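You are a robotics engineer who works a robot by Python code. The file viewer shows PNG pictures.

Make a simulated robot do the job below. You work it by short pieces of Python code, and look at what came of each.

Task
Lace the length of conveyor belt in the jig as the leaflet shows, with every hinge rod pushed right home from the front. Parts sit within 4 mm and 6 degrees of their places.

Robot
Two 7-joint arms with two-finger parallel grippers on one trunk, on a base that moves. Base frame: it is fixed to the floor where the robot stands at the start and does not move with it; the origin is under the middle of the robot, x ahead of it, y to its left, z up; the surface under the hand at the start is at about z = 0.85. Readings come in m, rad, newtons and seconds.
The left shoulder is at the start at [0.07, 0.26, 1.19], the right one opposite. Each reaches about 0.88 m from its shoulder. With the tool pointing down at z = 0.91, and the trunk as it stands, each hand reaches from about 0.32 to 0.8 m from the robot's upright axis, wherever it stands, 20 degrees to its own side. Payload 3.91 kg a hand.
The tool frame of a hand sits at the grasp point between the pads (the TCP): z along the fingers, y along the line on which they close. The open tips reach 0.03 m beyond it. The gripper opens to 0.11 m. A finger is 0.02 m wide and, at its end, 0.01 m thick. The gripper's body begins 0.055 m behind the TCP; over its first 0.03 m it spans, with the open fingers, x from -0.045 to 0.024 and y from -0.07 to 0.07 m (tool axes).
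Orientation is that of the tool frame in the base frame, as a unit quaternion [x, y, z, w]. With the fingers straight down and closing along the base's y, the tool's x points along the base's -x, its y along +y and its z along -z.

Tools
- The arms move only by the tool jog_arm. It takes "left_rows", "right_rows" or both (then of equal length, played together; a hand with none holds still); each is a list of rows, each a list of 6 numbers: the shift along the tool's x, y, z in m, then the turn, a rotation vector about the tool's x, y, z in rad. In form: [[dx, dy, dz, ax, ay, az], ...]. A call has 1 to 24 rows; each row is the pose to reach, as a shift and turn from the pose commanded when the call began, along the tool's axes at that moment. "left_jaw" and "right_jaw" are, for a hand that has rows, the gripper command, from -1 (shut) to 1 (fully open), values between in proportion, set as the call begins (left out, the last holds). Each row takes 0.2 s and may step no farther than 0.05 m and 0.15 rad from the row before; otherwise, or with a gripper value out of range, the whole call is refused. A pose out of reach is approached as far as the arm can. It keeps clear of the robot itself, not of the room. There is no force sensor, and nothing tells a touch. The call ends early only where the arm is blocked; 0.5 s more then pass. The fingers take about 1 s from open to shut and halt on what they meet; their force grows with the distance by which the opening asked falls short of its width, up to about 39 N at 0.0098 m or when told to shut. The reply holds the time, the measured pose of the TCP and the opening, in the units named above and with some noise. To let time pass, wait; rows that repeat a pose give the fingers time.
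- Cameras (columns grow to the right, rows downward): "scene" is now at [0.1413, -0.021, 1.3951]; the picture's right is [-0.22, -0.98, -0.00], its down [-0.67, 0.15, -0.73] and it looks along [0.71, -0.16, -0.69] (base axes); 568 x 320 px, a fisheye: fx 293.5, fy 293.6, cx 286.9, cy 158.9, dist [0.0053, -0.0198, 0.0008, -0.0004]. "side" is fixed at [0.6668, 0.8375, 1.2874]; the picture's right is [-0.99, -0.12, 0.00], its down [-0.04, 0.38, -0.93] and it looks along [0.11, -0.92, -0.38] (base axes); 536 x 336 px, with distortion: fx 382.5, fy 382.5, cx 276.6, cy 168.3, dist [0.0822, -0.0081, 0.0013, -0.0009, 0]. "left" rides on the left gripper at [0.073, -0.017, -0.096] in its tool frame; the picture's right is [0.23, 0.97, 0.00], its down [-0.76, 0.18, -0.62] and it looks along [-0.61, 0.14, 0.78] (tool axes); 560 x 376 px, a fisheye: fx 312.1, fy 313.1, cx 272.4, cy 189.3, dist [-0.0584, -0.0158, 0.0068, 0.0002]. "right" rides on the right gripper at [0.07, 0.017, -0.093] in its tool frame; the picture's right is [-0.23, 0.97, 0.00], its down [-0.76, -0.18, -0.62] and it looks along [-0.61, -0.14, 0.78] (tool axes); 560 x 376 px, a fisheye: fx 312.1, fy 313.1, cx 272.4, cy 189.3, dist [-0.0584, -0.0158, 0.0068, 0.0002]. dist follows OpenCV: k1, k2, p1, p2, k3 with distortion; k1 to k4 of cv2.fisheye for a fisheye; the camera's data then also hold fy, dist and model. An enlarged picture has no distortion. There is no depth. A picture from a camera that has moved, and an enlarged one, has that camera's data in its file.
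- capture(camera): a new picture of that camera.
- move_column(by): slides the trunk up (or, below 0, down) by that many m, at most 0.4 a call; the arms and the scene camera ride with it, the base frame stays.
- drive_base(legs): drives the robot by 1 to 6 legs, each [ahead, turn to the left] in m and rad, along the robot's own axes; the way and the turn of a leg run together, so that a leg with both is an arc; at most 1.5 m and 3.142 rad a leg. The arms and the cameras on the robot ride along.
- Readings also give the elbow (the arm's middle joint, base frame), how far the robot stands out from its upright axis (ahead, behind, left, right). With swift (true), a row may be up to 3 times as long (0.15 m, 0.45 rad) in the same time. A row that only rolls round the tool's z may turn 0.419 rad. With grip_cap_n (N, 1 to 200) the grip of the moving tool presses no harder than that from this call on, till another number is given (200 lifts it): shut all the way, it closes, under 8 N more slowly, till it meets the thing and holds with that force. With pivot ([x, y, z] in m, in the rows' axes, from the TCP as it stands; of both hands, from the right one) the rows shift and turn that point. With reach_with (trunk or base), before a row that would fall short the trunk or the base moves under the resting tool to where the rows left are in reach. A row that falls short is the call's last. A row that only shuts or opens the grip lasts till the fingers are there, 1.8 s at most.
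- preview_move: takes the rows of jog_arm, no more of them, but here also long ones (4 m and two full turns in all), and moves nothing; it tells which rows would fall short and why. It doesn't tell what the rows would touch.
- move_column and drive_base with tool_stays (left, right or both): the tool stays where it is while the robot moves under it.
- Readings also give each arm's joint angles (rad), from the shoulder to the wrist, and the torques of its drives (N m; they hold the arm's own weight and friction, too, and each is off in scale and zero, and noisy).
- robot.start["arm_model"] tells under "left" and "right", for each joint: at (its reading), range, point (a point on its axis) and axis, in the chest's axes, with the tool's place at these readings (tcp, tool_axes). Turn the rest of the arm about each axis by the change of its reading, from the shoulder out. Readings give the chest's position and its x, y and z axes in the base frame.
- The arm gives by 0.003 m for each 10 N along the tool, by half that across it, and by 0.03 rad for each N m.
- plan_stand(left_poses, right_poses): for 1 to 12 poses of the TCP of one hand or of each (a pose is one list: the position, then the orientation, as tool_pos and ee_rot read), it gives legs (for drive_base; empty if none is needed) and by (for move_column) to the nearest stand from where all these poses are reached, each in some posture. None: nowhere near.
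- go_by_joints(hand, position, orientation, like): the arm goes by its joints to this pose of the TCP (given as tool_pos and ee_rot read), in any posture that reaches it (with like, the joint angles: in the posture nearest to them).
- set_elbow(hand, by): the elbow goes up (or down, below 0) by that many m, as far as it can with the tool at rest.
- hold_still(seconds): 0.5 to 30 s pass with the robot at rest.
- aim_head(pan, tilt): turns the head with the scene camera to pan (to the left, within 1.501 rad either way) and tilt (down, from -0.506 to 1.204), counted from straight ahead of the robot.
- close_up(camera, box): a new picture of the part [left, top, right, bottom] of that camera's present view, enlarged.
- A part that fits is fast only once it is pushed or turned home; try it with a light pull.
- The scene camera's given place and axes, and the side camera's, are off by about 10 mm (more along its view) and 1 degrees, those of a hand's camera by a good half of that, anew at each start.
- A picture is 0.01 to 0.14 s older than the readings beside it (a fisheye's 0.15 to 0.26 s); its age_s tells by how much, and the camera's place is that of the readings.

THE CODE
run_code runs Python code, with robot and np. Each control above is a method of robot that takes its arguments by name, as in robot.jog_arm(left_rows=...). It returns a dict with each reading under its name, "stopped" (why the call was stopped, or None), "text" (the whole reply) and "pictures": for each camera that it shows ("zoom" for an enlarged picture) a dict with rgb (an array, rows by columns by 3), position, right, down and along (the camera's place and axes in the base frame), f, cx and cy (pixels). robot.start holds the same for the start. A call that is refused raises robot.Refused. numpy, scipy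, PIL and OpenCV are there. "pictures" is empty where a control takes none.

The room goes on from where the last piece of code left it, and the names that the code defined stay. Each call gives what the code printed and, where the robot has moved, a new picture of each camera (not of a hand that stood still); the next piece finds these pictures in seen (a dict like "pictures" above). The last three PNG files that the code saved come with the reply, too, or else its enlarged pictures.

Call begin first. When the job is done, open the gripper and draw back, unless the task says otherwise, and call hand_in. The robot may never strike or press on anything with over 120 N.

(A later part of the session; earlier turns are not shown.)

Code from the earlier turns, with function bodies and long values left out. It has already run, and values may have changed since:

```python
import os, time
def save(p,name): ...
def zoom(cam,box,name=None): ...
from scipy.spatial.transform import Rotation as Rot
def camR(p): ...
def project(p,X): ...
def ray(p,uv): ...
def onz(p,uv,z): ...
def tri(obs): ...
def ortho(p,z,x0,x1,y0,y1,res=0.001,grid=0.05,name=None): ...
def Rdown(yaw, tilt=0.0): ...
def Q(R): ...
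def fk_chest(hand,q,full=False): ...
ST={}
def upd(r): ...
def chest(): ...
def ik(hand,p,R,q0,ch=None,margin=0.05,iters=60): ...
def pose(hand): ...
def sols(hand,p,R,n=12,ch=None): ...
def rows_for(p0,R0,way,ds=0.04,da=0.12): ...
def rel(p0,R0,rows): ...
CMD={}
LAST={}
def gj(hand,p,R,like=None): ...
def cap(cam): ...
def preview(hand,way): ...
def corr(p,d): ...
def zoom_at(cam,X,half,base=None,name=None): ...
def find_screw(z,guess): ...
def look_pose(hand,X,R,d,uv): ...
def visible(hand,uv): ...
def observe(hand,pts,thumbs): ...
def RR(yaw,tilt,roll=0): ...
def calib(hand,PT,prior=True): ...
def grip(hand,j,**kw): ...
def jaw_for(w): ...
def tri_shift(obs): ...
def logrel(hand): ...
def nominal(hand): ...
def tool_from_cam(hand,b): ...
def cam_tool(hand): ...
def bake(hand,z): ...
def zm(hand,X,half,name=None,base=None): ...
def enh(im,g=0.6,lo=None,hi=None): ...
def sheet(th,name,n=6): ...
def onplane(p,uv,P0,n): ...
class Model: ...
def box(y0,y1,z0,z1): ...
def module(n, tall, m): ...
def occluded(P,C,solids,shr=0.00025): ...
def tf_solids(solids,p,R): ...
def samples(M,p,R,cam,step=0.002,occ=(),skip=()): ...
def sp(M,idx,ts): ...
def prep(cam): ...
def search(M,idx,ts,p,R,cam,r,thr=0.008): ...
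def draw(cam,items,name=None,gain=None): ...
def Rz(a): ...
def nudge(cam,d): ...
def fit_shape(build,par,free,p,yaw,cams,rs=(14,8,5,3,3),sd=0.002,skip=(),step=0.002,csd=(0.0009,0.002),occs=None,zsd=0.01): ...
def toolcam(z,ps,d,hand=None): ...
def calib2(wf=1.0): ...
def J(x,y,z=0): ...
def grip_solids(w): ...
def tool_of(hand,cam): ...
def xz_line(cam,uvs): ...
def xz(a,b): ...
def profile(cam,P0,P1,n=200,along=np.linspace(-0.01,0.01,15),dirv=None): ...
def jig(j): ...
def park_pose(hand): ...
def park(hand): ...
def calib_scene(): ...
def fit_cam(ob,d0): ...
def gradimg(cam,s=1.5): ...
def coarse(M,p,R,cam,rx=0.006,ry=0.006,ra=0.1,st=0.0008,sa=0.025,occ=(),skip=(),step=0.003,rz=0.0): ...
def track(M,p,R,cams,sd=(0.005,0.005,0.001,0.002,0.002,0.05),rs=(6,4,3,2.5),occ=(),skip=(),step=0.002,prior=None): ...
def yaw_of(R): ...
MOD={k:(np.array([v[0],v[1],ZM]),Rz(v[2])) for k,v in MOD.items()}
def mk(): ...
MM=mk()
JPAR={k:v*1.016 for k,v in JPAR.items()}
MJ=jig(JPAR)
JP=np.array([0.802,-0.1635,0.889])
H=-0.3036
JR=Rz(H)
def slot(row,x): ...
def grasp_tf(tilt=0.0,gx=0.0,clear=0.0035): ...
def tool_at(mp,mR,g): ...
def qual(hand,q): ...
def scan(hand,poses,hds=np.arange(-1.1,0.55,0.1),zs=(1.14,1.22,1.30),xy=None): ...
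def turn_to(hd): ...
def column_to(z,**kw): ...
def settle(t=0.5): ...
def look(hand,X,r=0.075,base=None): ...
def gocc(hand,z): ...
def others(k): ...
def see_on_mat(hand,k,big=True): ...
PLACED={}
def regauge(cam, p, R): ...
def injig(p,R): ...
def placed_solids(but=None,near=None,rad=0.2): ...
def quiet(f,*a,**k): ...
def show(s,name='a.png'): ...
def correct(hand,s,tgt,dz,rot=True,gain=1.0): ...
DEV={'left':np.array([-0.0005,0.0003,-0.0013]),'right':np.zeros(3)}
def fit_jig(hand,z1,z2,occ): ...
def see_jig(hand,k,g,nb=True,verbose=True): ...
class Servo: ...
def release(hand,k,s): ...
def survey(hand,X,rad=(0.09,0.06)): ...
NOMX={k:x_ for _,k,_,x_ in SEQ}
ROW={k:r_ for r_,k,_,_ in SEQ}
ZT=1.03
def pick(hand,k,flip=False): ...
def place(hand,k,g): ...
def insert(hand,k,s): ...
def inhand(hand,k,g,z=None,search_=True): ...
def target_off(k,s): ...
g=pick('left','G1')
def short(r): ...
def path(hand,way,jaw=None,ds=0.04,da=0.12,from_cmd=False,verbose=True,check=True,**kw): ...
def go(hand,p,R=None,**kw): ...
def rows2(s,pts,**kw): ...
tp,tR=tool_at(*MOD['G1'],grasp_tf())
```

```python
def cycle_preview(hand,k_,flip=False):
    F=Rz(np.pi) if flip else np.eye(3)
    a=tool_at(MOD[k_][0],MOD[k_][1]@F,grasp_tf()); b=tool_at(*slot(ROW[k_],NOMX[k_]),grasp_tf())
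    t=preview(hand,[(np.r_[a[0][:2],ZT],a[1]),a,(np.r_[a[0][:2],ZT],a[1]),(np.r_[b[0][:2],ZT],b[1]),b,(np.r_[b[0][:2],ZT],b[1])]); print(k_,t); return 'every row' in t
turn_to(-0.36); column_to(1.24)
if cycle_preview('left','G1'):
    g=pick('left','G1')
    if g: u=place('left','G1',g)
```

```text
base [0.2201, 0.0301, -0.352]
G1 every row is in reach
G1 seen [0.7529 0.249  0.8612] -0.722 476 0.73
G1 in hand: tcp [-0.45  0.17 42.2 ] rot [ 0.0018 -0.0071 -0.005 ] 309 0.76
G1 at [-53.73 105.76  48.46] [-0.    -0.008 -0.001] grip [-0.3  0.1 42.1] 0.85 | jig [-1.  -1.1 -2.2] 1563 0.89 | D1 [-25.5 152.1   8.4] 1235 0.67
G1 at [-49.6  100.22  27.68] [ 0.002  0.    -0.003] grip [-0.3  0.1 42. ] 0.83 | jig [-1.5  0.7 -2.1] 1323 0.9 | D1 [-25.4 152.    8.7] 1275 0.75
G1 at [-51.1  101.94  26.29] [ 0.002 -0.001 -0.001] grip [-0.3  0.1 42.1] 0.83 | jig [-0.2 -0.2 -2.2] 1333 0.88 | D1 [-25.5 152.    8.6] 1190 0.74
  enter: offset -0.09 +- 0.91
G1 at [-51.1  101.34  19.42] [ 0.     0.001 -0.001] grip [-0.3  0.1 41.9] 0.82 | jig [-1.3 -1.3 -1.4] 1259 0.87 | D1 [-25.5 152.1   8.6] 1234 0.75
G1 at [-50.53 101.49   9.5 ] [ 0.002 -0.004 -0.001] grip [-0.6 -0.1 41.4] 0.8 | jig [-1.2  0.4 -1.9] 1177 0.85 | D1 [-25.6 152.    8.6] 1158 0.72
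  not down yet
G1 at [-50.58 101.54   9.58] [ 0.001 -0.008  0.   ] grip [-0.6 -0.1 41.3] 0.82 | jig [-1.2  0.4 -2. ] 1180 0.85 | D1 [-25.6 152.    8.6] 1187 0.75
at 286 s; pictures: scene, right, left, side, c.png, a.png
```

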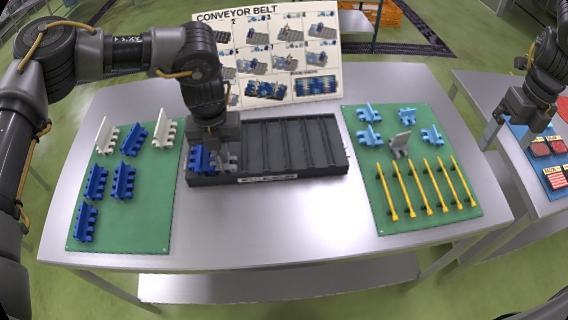

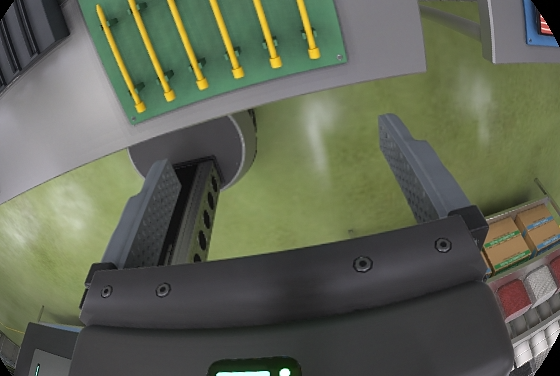

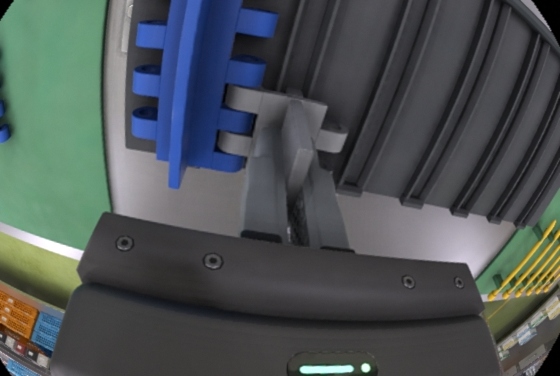

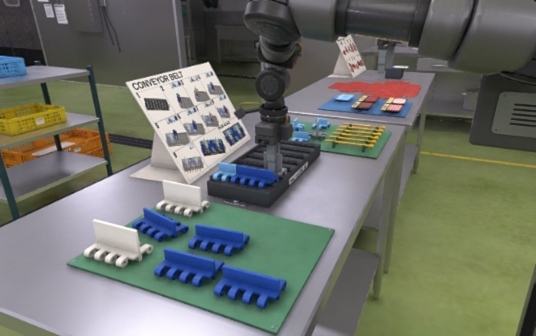

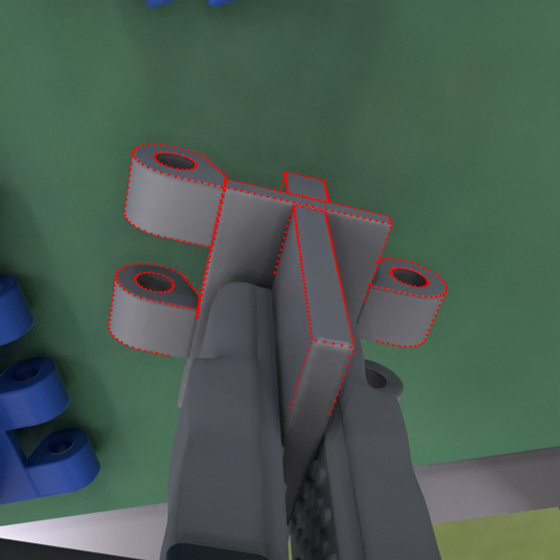

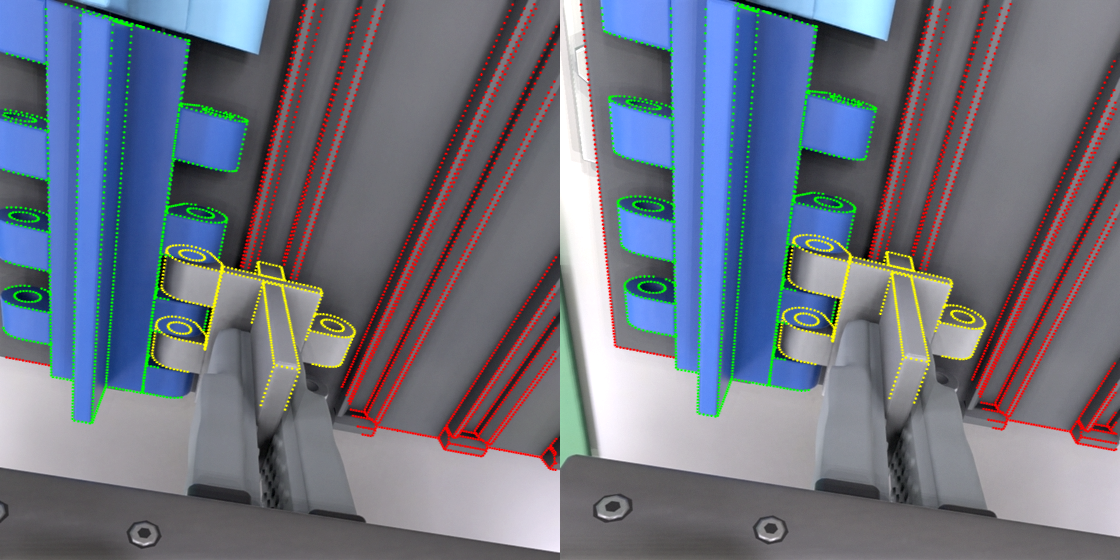

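```python
sv=LAST['sv']; s=LAST['s']; sv.to(np.array([-0.0511,0.1016,0.0075])); s=see_jig('left','G1',s['g'])
u=release('left','G1',s); show(u,'b.png')
z=zm('scene',J(-0.075,0.127,0.01),20,'a.png')
```

```text
G1 at [-50.66 101.45   9.39] [ 0.001 -0.002 -0.   ] grip [-0.5 -0.  41.6] 0.77 | jig [-2.4  0.2 -1.3] 1174 0.86 | D1 [-25.5 152.    8.7] 1190 0.72
survey: jig [-1.9  0.3 -1.3] 1399 0.92 
   D1 [-25.36 151.98   8.87] [ 0.003 -0.006  0.001] n1333 0.73
   G1 [-50.97 101.24   8.86] [-0.004  0.004  0.003] n824 0.76
at 290 s; pictures: scene, left, side, b.png, a.png
```

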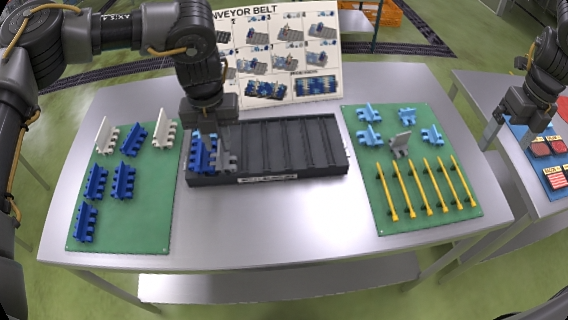

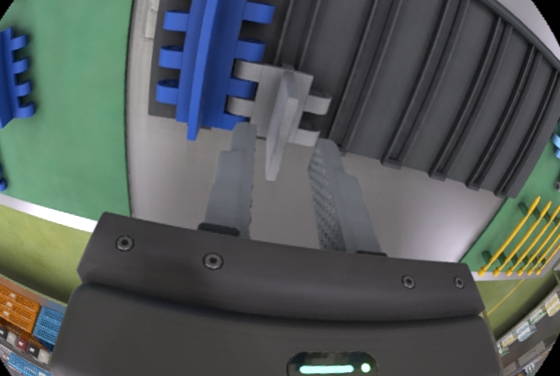

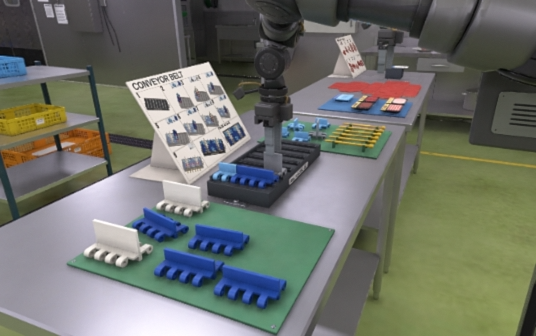

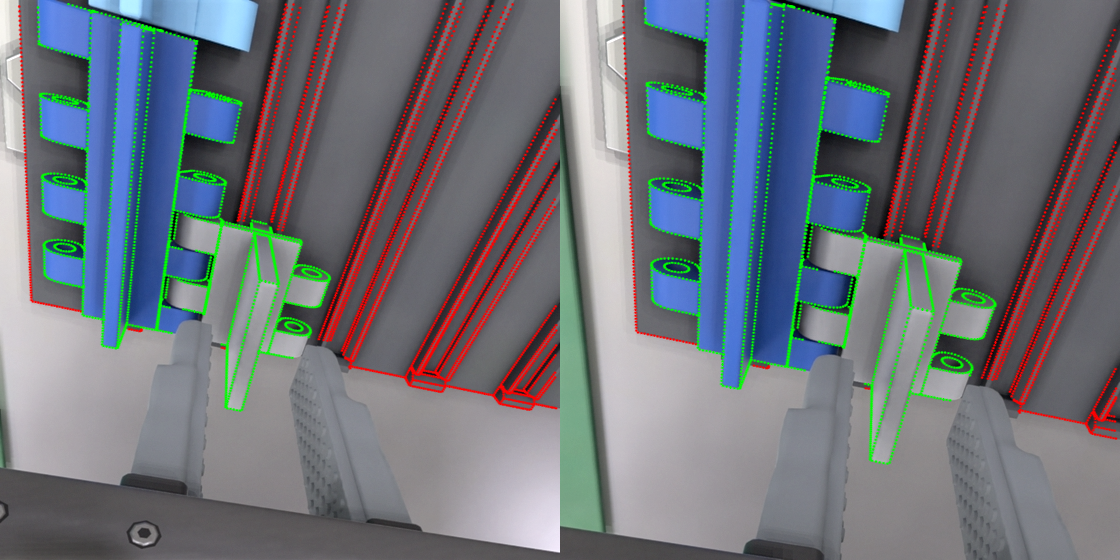

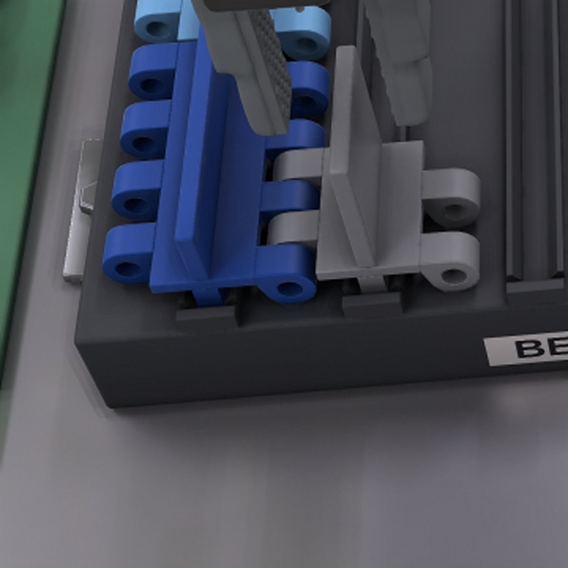

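```python
def insert(hand,k,s):
    row,x0=ROW[k],NOMX[k]; y0=(4-row)*0.0508
    sv=Servo(hand,s['a'],CMD[hand][1]); LAST['sv']=sv; LAST['s']=s
    def see():
        s2=see_jig(hand,k,LAST['s']['g']); LAST['s']=s2
        if s2['info']['inl']<0.72 or s2['ih']['inl']<0.55: show(s2); raise RuntimeError('poor fit')
        return s2
    for attempt in range(4):
        for i in range(4):
            o,w,partner=target_off(k,s); tg=np.array([x0+o,y0,0.008]); e=s['a']-tg
            if i>0 and abs(e[0])<0.0005 and abs(e[1])<0.001 and abs((sv.c+sv.bias()-tg)[0])<0.0004: break
            sv.to(tg+[0,0,0.0185]); s=see(); sv.seen(s['a'])
        print('  enter: offset %.2f +- %.2f'%(o*1e3,w*1e3))
        sv.to(tg+[0,0,0.011],ds=0.0025); s=see()
        if s['a'][2]<0.008+0.0138 and np.abs(s['r'][:2]).max()<0.03: break
        print('  held up; retry'); sv.to(tg+[0,0,0.0185]); s=see(); sv.seen(s['a'])
    else: show(s); return None
    sv.seen(s['a'])
    fin=tg+[0 if partner else np.sign(x0)*0.0003,0,0]
    sv.to(fin+[0,0,-0.0003],ds=0.003); s=see()
    if s['a'][2]>0.0099:
        print('  not down yet'); sv.to(fin+[0,0,-0.002],ds=0.003); s=see()
        if s['a'][2]>0.0102: show(s); return None
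    for i in range(2):
        e=s['a'][0]-fin[0]
        if abs(e)<0.00055: break
        sv.obs.append(np.r_[s['a'][:2]-sv.c[:2],sv.bias()[2]]); sv.to(fin+[0,0,0.0003+0.0002*i]); s=see()
    show(s,'a.png'); u=release(hand,k,s); show(u,'b.png'); return u
def up(hand):
    p0,R0=pose(hand)
    if p0[2]<ZT-0.005: go(hand,np.r_[p0[:2],ZT],R0,verbose=False)
def do(hand,k,flip=False):
    up(hand)
    if not cycle_preview(hand,k,flip): return None
    g=pick(hand,k,flip); LAST['g']=g
    if g: return place(hand,k,g)
up('left'); turn_to(-0.66)
u=do('left','W1')
```

```text
base [0.2204, 0.03, -0.665]
W1 every row is in reach
W1 seen [0.9766 0.08   0.8616] -0.301 723 0.77
W1 in hand: tcp [ 2.02  0.18 40.97] rot [-0.     -0.0002 -0.0003] 490 0.8
W1 at [ 29.53 103.07  81.32] [-0.008  0.003  0.004] grip [ 2.1  0.2 40.8] 0.83 | jig [-1.9  0.8 -3.8] 2667 0.85 | D1 [-25.3 152.3   8. ] 926 0.81 L1 [ 51.7 152.8   8.3] 625 0.73
W1 at [ 28.3  100.69  77.82] [ 0.003  0.    -0.004] grip [ 2.1  0.2 40.8] 0.82 | jig [ 0.2  0.  -2.8] 2660 0.87 | D1 [-25.3 152.3   8.1] 918 0.77 L1 [ 51.7 152.8   8.4] 632 0.72
W1 at [ 24.07 100.26  27.62] [ 0.001 -0.008 -0.003] grip [ 2.1  0.1 40.8] 0.8 | jig [ 1.6  0.6 -2.3] 1629 0.93 | D1 [-25.9 152.1   8.2] 668 0.57 L1 [ 51.3 152.9   8.2] 587 0.55
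W1 at [ 26.55 101.68  26.74] [ 0.001 -0.007 -0.002] grip [ 2.   0.2 40.8] 0.82 | jig [ 1.  -1.2 -2.2] 1655 0.88 | D1 [-25.4 152.2   8. ] 568 0.57 L1 [ 51.2 152.8   8.3] 582 0.56
W1 at [ 29.41 101.95  26.28] [ 0.    -0.009 -0.001] grip [ 2.   0.1 40.7] 0.82 | jig [-2.2 -0.4 -2.7] 1635 0.88 | D1 [-24.9 152.2   8. ] 598 0.80 L1 [ 51.9 153.    8.4] 644 0.75
W1 at [ 24.31 101.12  26.74] [ 0.001 -0.007 -0.002] grip [ 2.1  0.1 40.8] 0.8 | jig [-0.3 -1.3 -1.8] 1617 0.93 | D1 [-26.4 152.1   8.3] 653 0.55 L1 [ 51.3 152.8   8.5] 609 0.52
W1 at [ 24.57 101.08  26.24] [ 0.001 -0.007 -0.002] grip [ 2.1  0.1 40.8] 0.81 | jig [-0.3 -1.3 -1.7] 1615 0.93 | D1 [-26.1 152.1   8.1] 653 0.55 L1 [ 51.3 152.8   8.4] 603 0.52
  enter: offset 0.45 +- 0.54
W1 at [ 23.87 101.47  19.45] [ 0.    -0.007 -0.002] grip [ 2.   0.1 40.7] 0.78 | jig [ 1.3 -0.8 -2.2] 1534 0.93 | D1 [-26.5 152.5   8.3] 594 0.53 L1 [ 51.4 152.6   8.2] 568 0.54
W1 at [ 26.82 101.96   9.16] [-0.002 -0.007 -0.001] grip [ 2.   0.1 40.7] 0.73 | jig [-1.9  0.5 -3.2] 1325 0.9 | D1 [-24.4 152.3   8.1] 555 0.77 L1 [ 51.9 152.3   8.6] 683 0.73
W1 at [ 26.85 101.97   9.3 ] [-0.002 -0.004 -0.   ] grip [ 1.9  0.1 40.7] 0.75 | jig [-1.9  0.5 -3.3] 1323 0.92 | D1 [-24.4 152.4   8. ] 558 0.74 L1 [ 51.9 152.3   8.7] 671 0.73
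W1 at [ 26.86 102.01   9.36] [-0.002 -0.005 -0.002] grip [ 1.9  0.1 40.6] 0.74 | jig [-1.9  0.5 -3.3] 1321 0.92 | D1 [-24.4 152.3   8. ] 562 0.76 L1 [ 51.9 152.4   8.6] 684 0.75
survey: jig [-1.3  0.6 -3.2] 1959 0.87 
   D1 [-24.83 152.44   7.76] [0.006 0.008 0.003] n757 0.75
   L1 [ 51.91 152.17   9.02] [0.005 0.005 0.014] n752 0.70
   G1 [-50.89 101.09   8.38] [-0.001  0.001  0.001] n242 0.85
   W1 [ 26.46 101.54   8.82] [-0.006  0.003  0.001] n1189 0.74
at 321 s; pictures: scene, right, left, side, c.png, a.png, b.png
```

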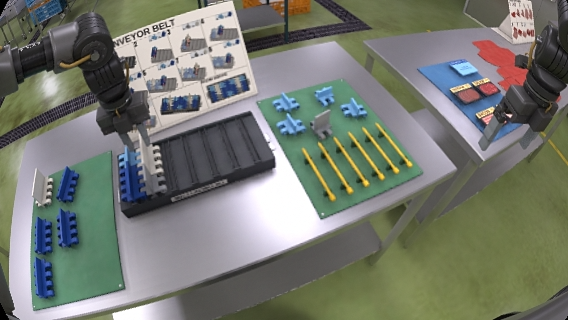

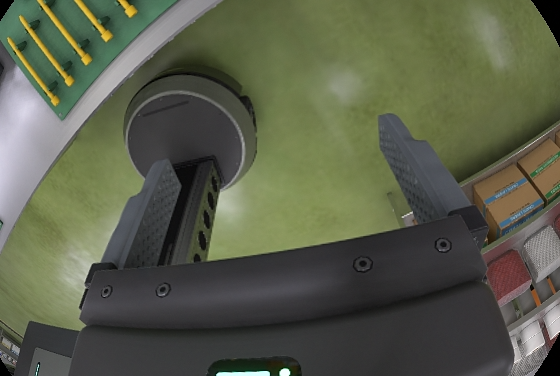

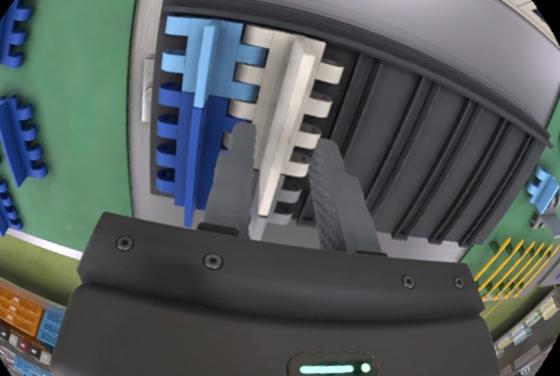

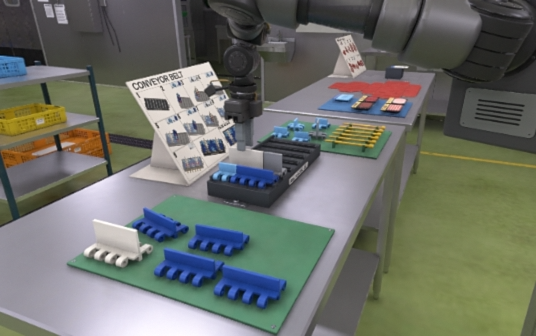

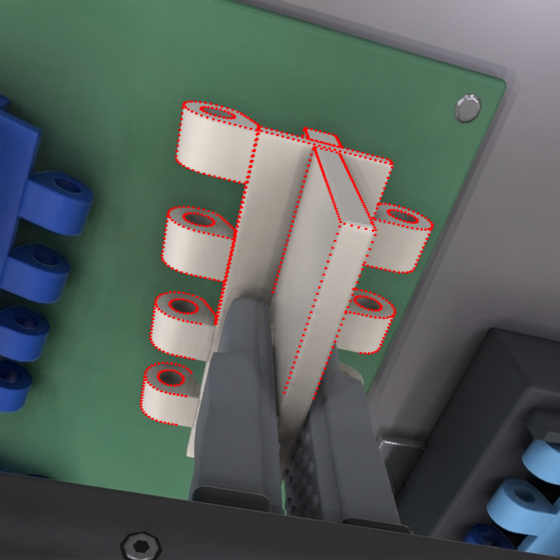

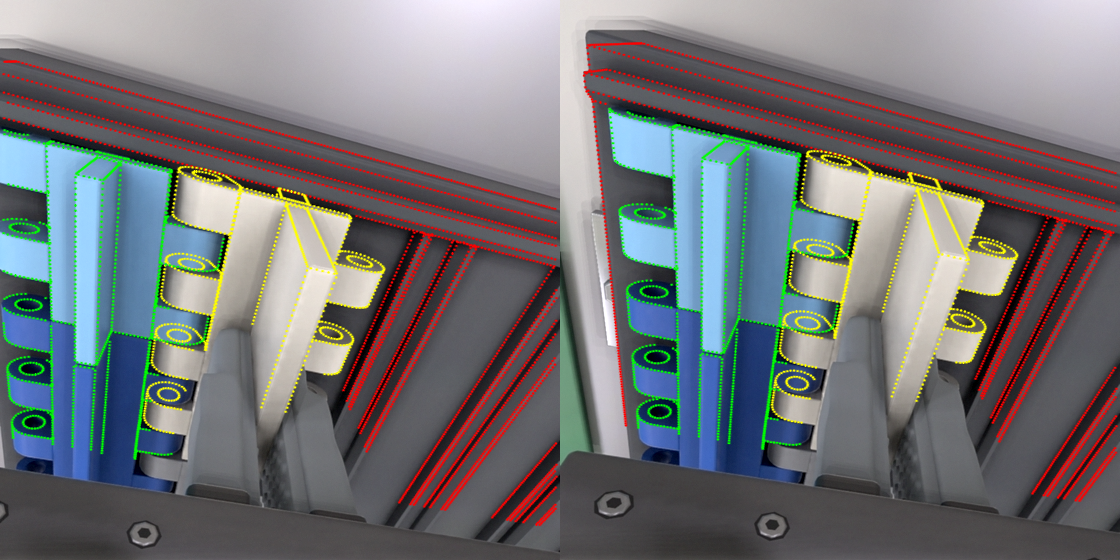

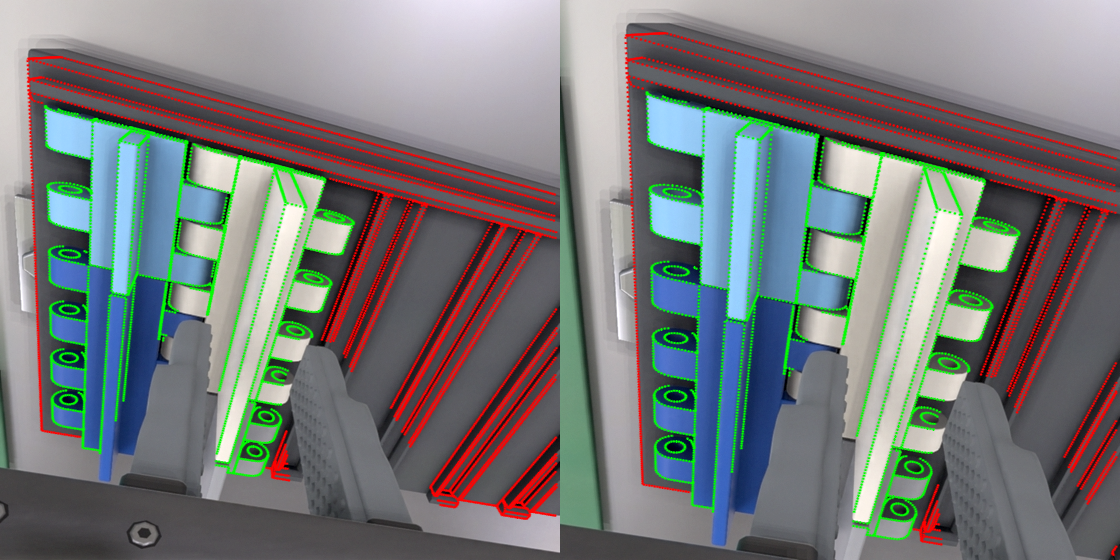

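```python
def scene_model(near):
    M=Model(); parts=[(MJ,np.zeros(3),np.eye(3))]+[(MM[kk[0]],JR.T@(p-JP),JR.T@R) for kk,(p,R) in PLACED.items() if np.linalg.norm(p[:2]-near[:2])<0.13]
    M.E=np.concatenate([m.E@R.T+p for m,p,R in parts]); M.N1=np.concatenate([m.N1@R.T for m,p,R in parts]); M.N2=np.concatenate([m.N2@R.T for m,p,R in parts])
    M.kind=np.concatenate([m.kind for m,p,R in parts]); M.tag=np.concatenate([m.tag for m,p,R in parts]); M.solids=sum([tf_solids(m.solids,p,R) for m,p,R in parts],[])
    return M
def fit_jig(hand,z1,z2,occ,own=None):
    sd=(0.003,0.003,0.002,0.003,0.003,0.005); tp=tool_of(hand,z1)[0]; SM=scene_model(tp)
    own=occ[:len(occ)-len(placed_solids(near=LAST.get('near',tp)))] if own is None else own
    starts=[coarse(SM,JP+DEV[hand],JR,z1,rx=0.004,ry=0.004,ra=0.0,rz=0.0025,st=0.0007,occ=own,step=0.005)[0],JP+DEV[hand]]
    for dx,dy in ((0.002,0),(-0.002,0),(0,0.0017),(0,-0.0017),(0.002,0.002),(-0.002,0.002),(0.002,-0.002),(-0.002,-0.002)): starts.append(JP+DEV[hand]+JR@[dx,dy,0])
    best=None
    for i,p in enumerate(starts):
        p,R,info=track(SM,p,JR,[z1],sd=sd,occ=own,step=0.005,rs=(5,4,3,2.5),prior=(JP,JR)); sc=info['n']*info['inl']
        if best is None or sc>best[0]: best=(sc,p,R,info)
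        if i>=3 and best[3]['inl']>0.72: break
    p,R,info=track(MJ,best[1],best[2],[z1,z2],sd=sd,occ=occ,step=0.003,rs=(2.5,2.5),prior=(JP,JR)); info['all']=best[3]['inl']
    if info['inl']>0.8: DEV[hand]=0.6*DEV[hand]+0.4*(p-JP)
    return p,R,info
def see_jig(hand,k,g,nb=True,verbose=True):
    settle(); b=cap(hand); tp,tR=tool_of(hand,bake(hand,b)); mp=tp+tR@(-g[1].T@g[0])
    z2=look(hand,mp+JR@[0.005,0.012,-0.005],0.075,base=b)
    z1=bake(hand,zoom(hand,[150,0,430,250]))
    prep(z1);prep(z2)
    g2,_,ih=quiet(inhand,hand,k,g,z2,search_=False)
    if ih['inl']<0.7:
        g3,_,ih3=quiet(inhand,hand,k,g,z2,search_=True)
        if ih3['inl']*ih3['n']>ih['inl']*ih['n']: g2,ih=g3,ih3
    tp,tR=tool_of(hand,z2); mR=tR@g2[1].T; mp=tp-mR@g2[0]
    for a in('position','right','down','along'): z1[a]=z2[a]
    own=gocc(hand,z2)+tf_solids(MM[k[0]].solids,mp,mR); occ=own+tf_solids(placed_solids(near=mp),DEV[hand],np.eye(3))
    p,R,info=fit_jig(hand,z1,z2,occ,own)
    z1=regauge(z1,p,R); z2=regauge(z2,p,R); tp,tR=tool_of(hand,z2); mR=tR@g2[1].T; mp=tp-mR@g2[0]
    own=gocc(hand,z2)+tf_solids(MM[k[0]].solids,mp,mR); occ=own+placed_solids(near=mp)
    CMD[hand]=(tp,tR); a,r=injig(mp,mR)
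    items=[(MJ,JP,JR,(255,0,0),occ),(MM[k[0]],mp,mR,(255,255,0),gocc(hand,z2))]; NB={}
    if nb:
        for kk,(pp,RR_) in PLACED.items():
            d=JR.T@(pp-mp)
            if abs(d[1])<0.06 and abs(d[0])<0.085:
                oc=own+placed_solids(kk,mp)+tf_solids(MJ.solids,JP,JR)
                p2,R2,inf=track(MM[kk[0]],pp,RR_,[z1,z2],sd=(0.002,0.001,0.0004,0.004,0.003,0.01),occ=oc,rs=(6,4,3,2.5))
                if inf['n']>60: NB[kk]=(p2,R2,inf); items.append((MM[kk[0]],p2,R2,(0,255,0),oc))
    if verbose:
        print(k,'at',(a*1e3).round(2),r.round(3),'grip',(g2[0]*1e3).round(1),ih['inl'],'| jig',((p-JP)*1e3).round(1),info['n'],info['inl'],info['all'],'|',' '.join('%s %s %d %.2f'%(kk,(injig(*v[:2])[0]*1e3).round(1),v[2]['n'],v[2]['inl']) for kk,v in NB.items()))
    return dict(g=g2,a=a,r=r,nb=NB,z1=z1,z2=z2,items=items,mp=mp,mR=mR,info=info,ih=ih)
def survey(hand,X,rad=(0.09,0.06)):
    settle(); b=cap(hand); z1=bake(hand,zoom(hand,[150,0,430,250])); z2=look(hand,X+JR@[0,0.015,0],0.08,base=b); prep(z1); prep(z2)
    for a in('position','right','down','along'): z1[a]=z2[a]
    own=gocc(hand,z2); occ=own+tf_solids(placed_solids(near=X),DEV[hand],np.eye(3)); p,R,info=fit_jig(hand,z1,z2,occ,own); z1=regauge(z1,p,R); z2=regauge(z2,p,R); CMD[hand]=tool_of(hand,z2)
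    items=[(MJ,JP,JR,(255,0,0),gocc(hand,z2)+placed_solids(near=X))]; txt=''
    for kk,(pp,RR_) in list(PLACED.items()):
        d=JR.T@(pp-X)
        if abs(d[1])<rad[1] and abs(d[0])<rad[0]:
            oc=gocc(hand,z2)+placed_solids(kk,X)+tf_solids(MJ.solids,JP,JR)
            p2,R2,inf=track(MM[kk[0]],pp,RR_,[z1,z2],sd=(0.002,0.001,0.002,0.02,0.02,0.01),occ=oc,rs=(6,4,3,2.5))
            a,r=injig(p2,R2); txt+='\n   %s %s %s n%d %.2f'%(kk,(a*1e3).round(2),r.round(3),inf['n'],inf['inl'])
            if inf['n']>300 and inf['inl']>0.6 and info['inl']>0.8:
                items.append((MM[kk[0]],p2,R2,(0,255,0),oc))
                if abs(a[2]-0.0085)<0.001: PLACED[kk]=(J(a[0],a[1],0.0084),JR@Rz(r[2]))
    print('survey: jig',((p-JP)*1e3).round(1),info['n'],info['inl'],txt)
    return dict(z1=z1,z2=z2,items=items)
for kk,(p,R) in PLACED.items():
    a,r=injig(p,R); PLACED[kk]=(J(a[0],a[1],0.0084),JR@Rz(r[2]*0.5)); print(kk,(a*1e3).round(1))
t0=time.time(); u=do('left','D3'); print(time.time()-t0)
```

```text
D1 [-24.8 152.4   8. ]
L1 [ 51.7 152.4   8. ]
G1 [-50.9 101.1   8. ]
W1 [ 26.5 101.5   8. ]
D3 every row is in reach
D3 seen [0.8551 0.2174 0.8606] -0.208 711 0.77
D3 in hand: tcp [ 2.24  0.41 42.38] rot [-0.0041  0.0034  0.0012] 481 0.84
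D3 at [-26.5   52.94  43.26] [-0.002  0.002 -0.   ] grip [ 2.1  0.3 42.2] 0.81 | jig [-1.  -1.6 -3.2] 1439 0.91 0.77 | G1 [-51.  101.7   8.6] 374 0.57 W1 [ 26.  102.1   8.7] 746 0.65
D3 at [-25.34  49.63  27.89] [-0.    -0.003 -0.   ] grip [ 2.3  0.2 42.1] 0.77 | jig [-0.  -0.  -2.3] 1325 0.92 0.8 | G1 [-51.  101.3   8.7] 363 0.71 W1 [ 26.  101.8   9. ] 818 0.76
D3 at [-24.8   51.62  25.37] [-0.003  0.001  0.   ] grip [ 2.2  0.2 42.3] 0.79 | jig [-1.6  1.  -0.9] 1336 0.92 0.79 | G1 [-51.1 101.9   8.3] 250 0.67 W1 [ 26.  102.    8.8] 813 0.70
  enter: offset 0.19 +- 0.49
D3 at [-24.36  51.76  19.66] [-0.002 -0.001 -0.   ] grip [ 2.2  0.1 42.1] 0.73 | jig [-2.4  1.1 -2.5] 1308 0.9 0.76 | G1 [-50.8 101.7   8.4] 230 0.85 W1 [ 25.9 102.    8.6] 794 0.75
D3 at [-25.42  51.33   8.99] [ 0.006 -0.006 -0.001] grip [ 2.2  0.4 41.9] 0.79 | jig [-2.   0.4 -2.5] 1186 0.88 0.77 | G1 [-50.8 101.3   8.6] 296 0.78 W1 [ 25.7 101.7   8.7] 699 0.75
survey: jig [-1.3 -0.9 -3.4] 1423 0.92 
   G1 [-50.63 101.53   8.76] [ 0.005  0.006 -0.001] n443 0.74
   W1 [ 25.99 101.7    9.3 ] [ 0.003  0.    -0.004] n918 0.82
   D3 [-25.2   51.31   9.11] [ 0.002 -0.007  0.002] n1158 0.74
104.38541412353516
at 341 s; pictures: scene, left, side, c.png, a.png, b.png
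```

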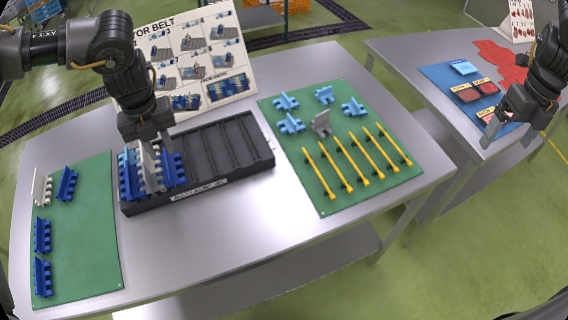

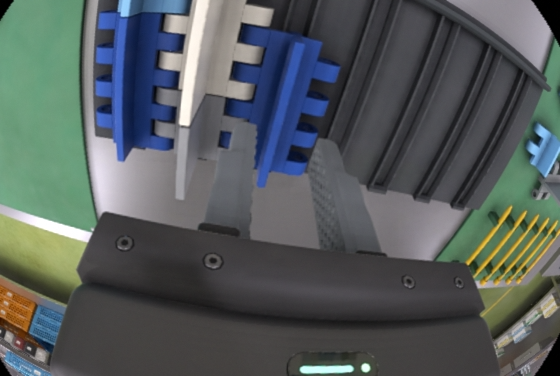

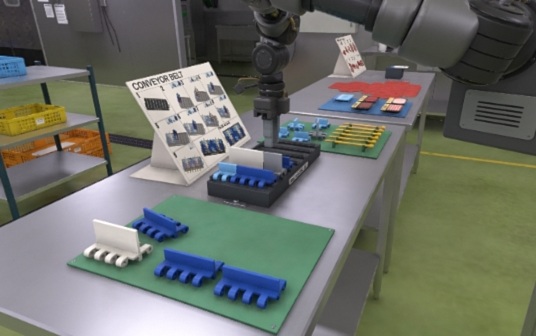

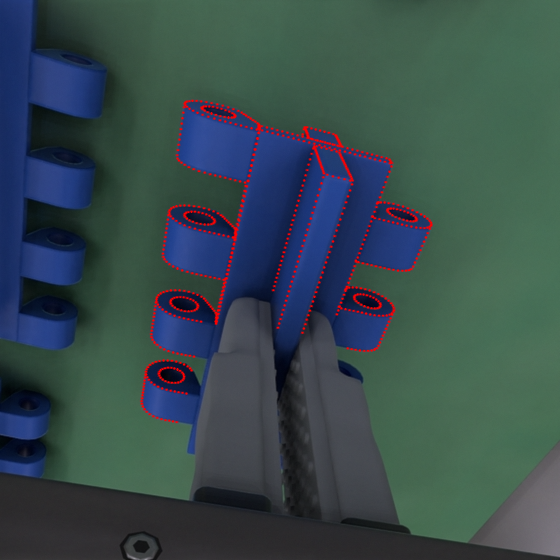

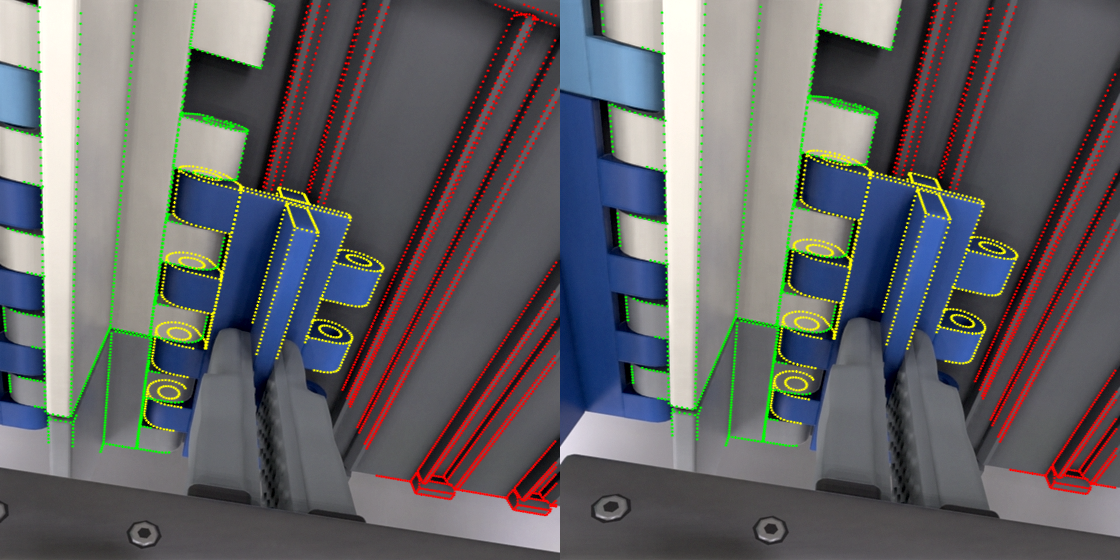

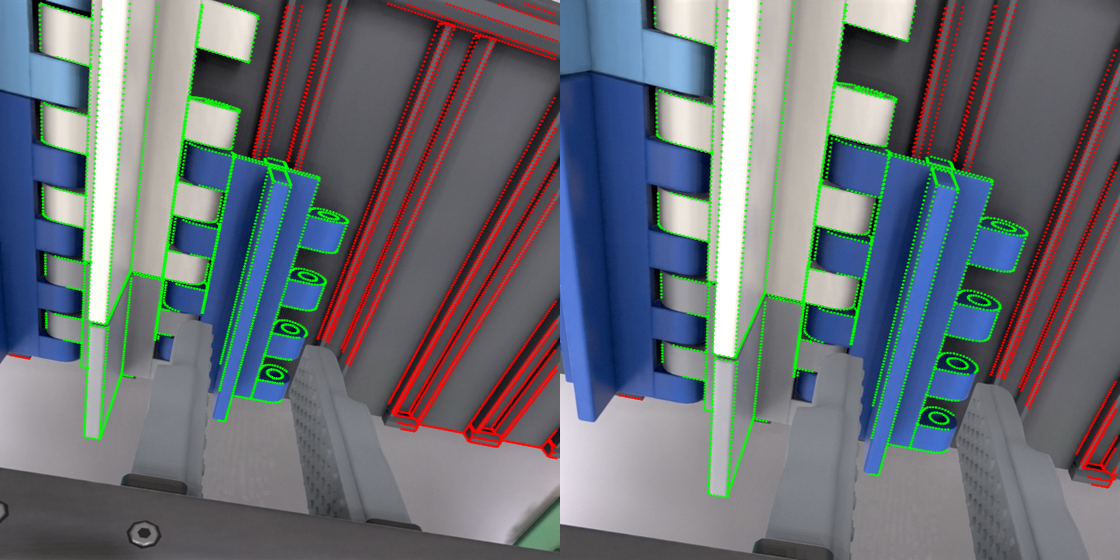

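```python
def park(hand):
    up(hand); cp,cR=chest(); s=1 if hand=='left' else -1; hd=ST['robot x, y, heading'][2]
    for a,b_,z in ((0.45,0.42,1.10),(0.5,0.40,1.10),(0.55,0.36,1.08),(0.58,0.3,1.06)):
        p=cp+cR@np.array([a,s*b_,0]); p[2]=z; R=Rdown(hd+np.pi,0)
        if 'every row' in preview(hand,[(p,R)]): return go(hand,p,R,verbose=False)
    raise RuntimeError('no park')
park('left'); turn_to(0.10); print(pose('right')[0],ST['chest position'])
u=do('right','L2')
```

```text
base [0.2215, 0.0307, 0.082]
[ 0.6741 -0.3734  1.1197] [0.2197, 0.0288, 1.2349]
L2 every row is in reach
L2 seen [ 0.7337 -0.4336  0.8625] -0.279 400 0.79
L2 in hand: tcp [-1.14 -0.06 43.33] rot [-0.0004 -0.0054 -0.0012] 306 0.85
L2 at [58.93 53.66 52.79] [ 0.005 -0.004 -0.003] grip [-1.1  0.  43.4] 0.88 | jig [ 0.6  0.6 -0.4] 2033 0.82 0.85 | W1 [ 26.2 101.8   8.5] 432 0.86 D3 [-25.4  51.3   8.4] 92 0.98
L2 at [52.84 50.45 50.56] [-0.001  0.004 -0.003] grip [-1.1 -0.  43.4] 0.9 | jig [ 0.3 -0.8 -0.4] 2176 0.83 0.83 | W1 [ 26.2 101.7   8.2] 534 0.82
L2 at [52.63 50.76 27.05] [-0.     0.005 -0.004] grip [-1.1 -0.1 43.5] 0.89 | jig [0.2 0.8 0. ] 1667 0.87 0.85 | W1 [ 26.1 102.1   8.1] 458 0.88 D3 [-25.3  51.3   8.4] 66 0.97
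L2 at [50.45 51.1  26.62] [ 0.     0.004 -0.004] grip [-1.2 -0.  43.6] 0.88 | jig [-1.2 -1.3 -0.6] 1651 0.86 0.84 | W1 [ 26.1 102.    8.1] 464 0.83 D3 [-25.3  51.2   8.4] 70 1.00
L2 at [51.14 50.56 26.08] [-0.001  0.005 -0.004] grip [-1.1 -0.1 43.5] 0.9 | jig [-0.4  0.  -1.6] 1651 0.86 0.85 | W1 [ 26.1 102.    8.2] 462 0.85 D3 [-25.4  51.2   8.4] 67 1.00
  enter: offset 0.40 +- 0.60
L2 at [50.57 50.81 19.15] [-0.     0.006 -0.004] grip [-1.3 -0.1 43.5] 0.84 | jig [-0.2 -0.1 -1.6] 1570 0.85 0.84 | W1 [ 26.1 101.8   8.2] 451 0.79 D3 [-25.3  51.2   8.4] 72 0.97
L2 at [50.79 51.08  8.32] [ 0.001  0.002 -0.005] grip [-1.3  0.1 43.2] 0.9 | jig [ 0.3 -1.3 -0.1] 1374 0.86 0.86 | W1 [ 26.1 101.2   8.1] 484 0.85 D3 [-25.1  51.1   8.4] 80 0.97
survey: jig [-1.4  0.6 -0.8] 1648 0.84 
   W1 [ 26.12 101.88   8.55] [ 0.004  0.004 -0.005] n565 0.85
   D3 [-27.32  51.73   6.32] [-0.     0.018  0.   ] n376 0.99
   L2 [50.72 51.24  8.64] [ 0.004  0.005 -0.004] n690 0.84
at 368 s; pictures: scene, right, left, side, c.png, a.png, b.png
```

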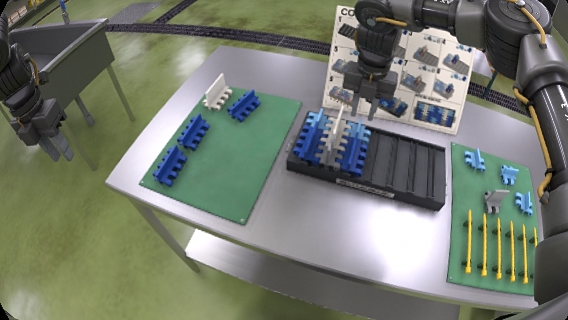

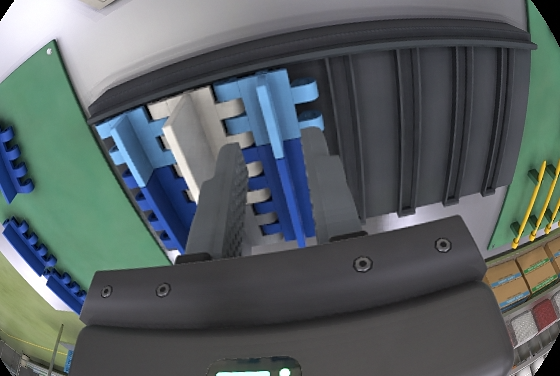

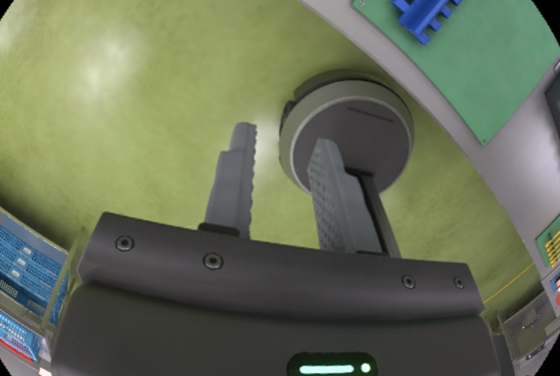

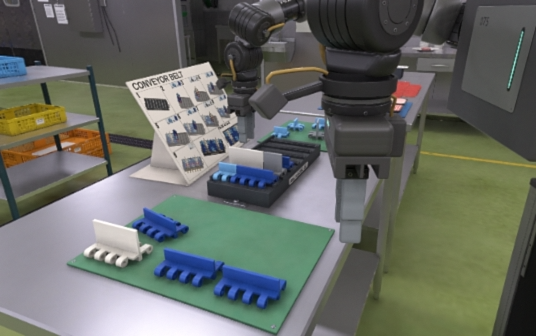

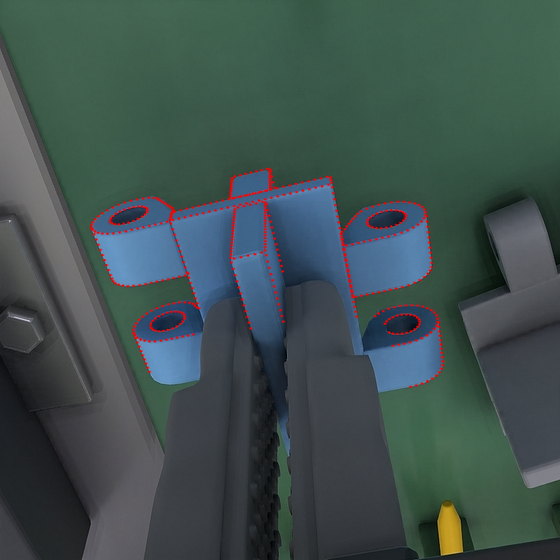

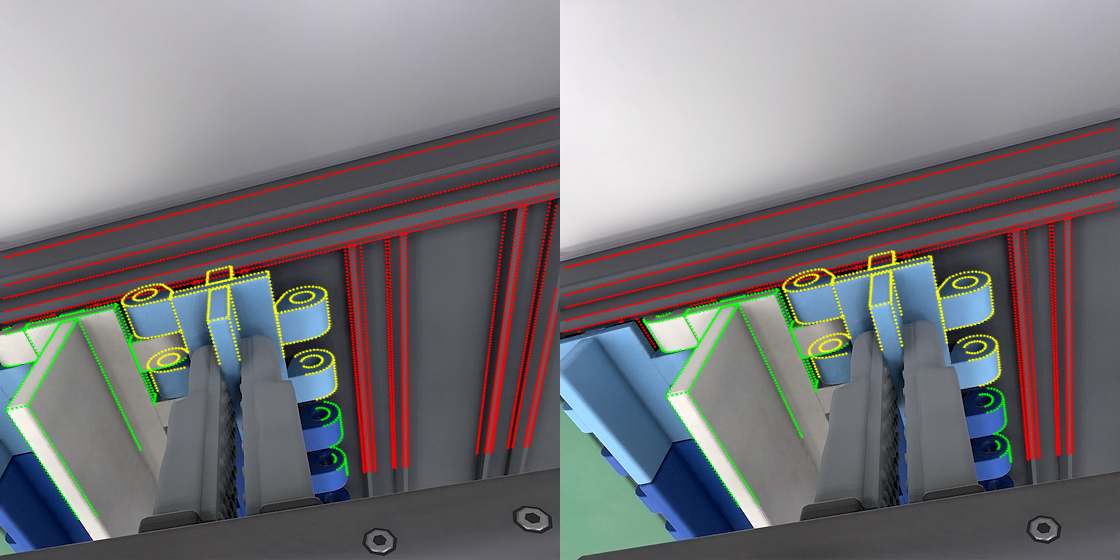

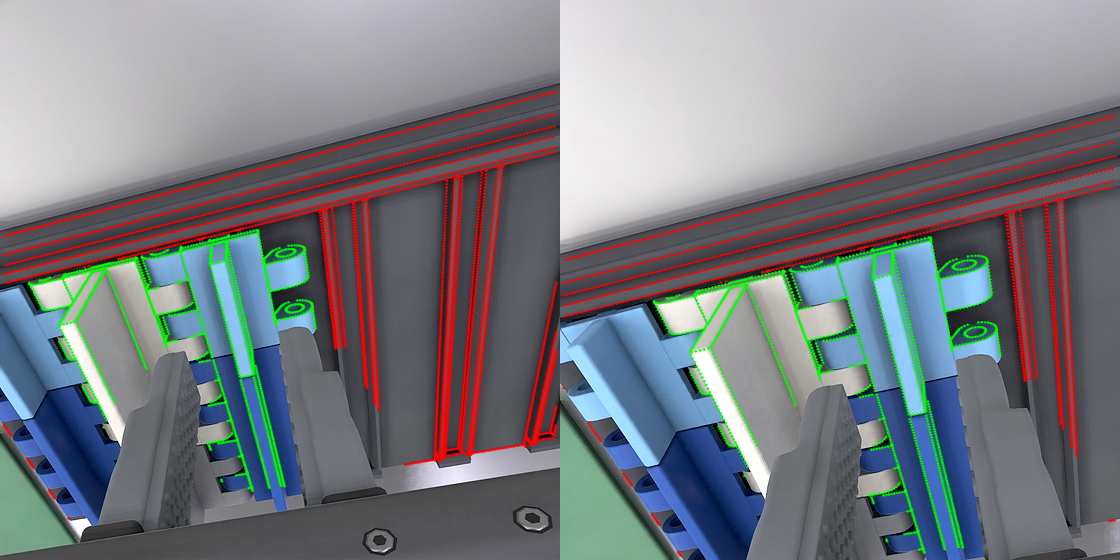

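```python
z=u['z2']; oc=gocc('right',z)+placed_solids()
pj,yj,J5,cs=fit_shape(jig,{**JPAR,'bb':0.0125},['bb','hb'],JP,H,[z],rs=(4,3,3),occs=[oc],csd=(0.0001,0.0002),zsd=0.0002,sd=0.001)
JPAR['bb']=J5['bb']; MJ=jig(JPAR)
u=do('right','L3')
```

```text
n 919 med 0.16
pose [ 0.802  -0.1635  0.889  -0.3037] {'bb': (np.float64(12.85), np.float64(0.07)), 'hb': (np.float64(40.72), np.float64(0.47))}
L3 every row is in reach
L3 seen [ 0.8108 -0.4835  0.863 ] -0.249 407 0.8
L3 in hand: tcp [5.100e-01 3.000e-02 4.023e+01] rot [-0.0032 -0.0082 -0.0022] 298 0.84
L3 at [-52.15  -1.82  42.3 ] [-0.002  0.002 -0.001] grip [ 0.4 -0.  40.3] 0.9 | jig [-0.1 -1.   0.5] 1399 0.84 0.81 | D3 [-25.8  51.2   8. ] 1000 0.85
L3 at [-50.6    0.21  25.53] [-0.001 -0.008 -0.001] grip [ 0.5 -0.  40.3] 0.87 | jig [ 0.1 -0.8  0.1] 1290 0.86 0.81 | D3 [-25.7  51.2   7.9] 900 0.82
L3 at [-51.38  -0.13  27.56] [-0.001 -0.007 -0.001] grip [ 0.5 -0.1 40.3] 0.88 | jig [ 0.8  0.4 -0.3] 1286 0.85 0.81 | D3 [-25.7  51.3   7.9] 898 0.86
  enter: offset -0.16 +- 0.84
L3 at [-50.84   0.29  20.41] [ 0.001 -0.006 -0.001] grip [ 0.4 -0.  40.3] 0.87 | jig [0.8 0.  0.3] 1256 0.85 0.82 | D3 [-25.6  51.3   8.1] 853 0.85
L3 at [-51.53  -0.39   8.51] [ 0.001 -0.003 -0.001] grip [ 0.4  0.  40.3] 0.85 | jig [ 1.1  0.1 -0.7] 1194 0.82 0.79 | D3 [-25.6  51.2   8. ] 909 0.78
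survey: jig [ 0.5 -0.  -0.4] 1350 0.83 
   D3 [-25.7   51.14   7.78] [-0.007 -0.     0.001] n978 0.84
   L3 [-51.76   0.35   7.86] [-0.002  0.001 -0.002] n674 0.86
at 389 s; pictures: scene, right, side, c.png, a.png, b.png
```

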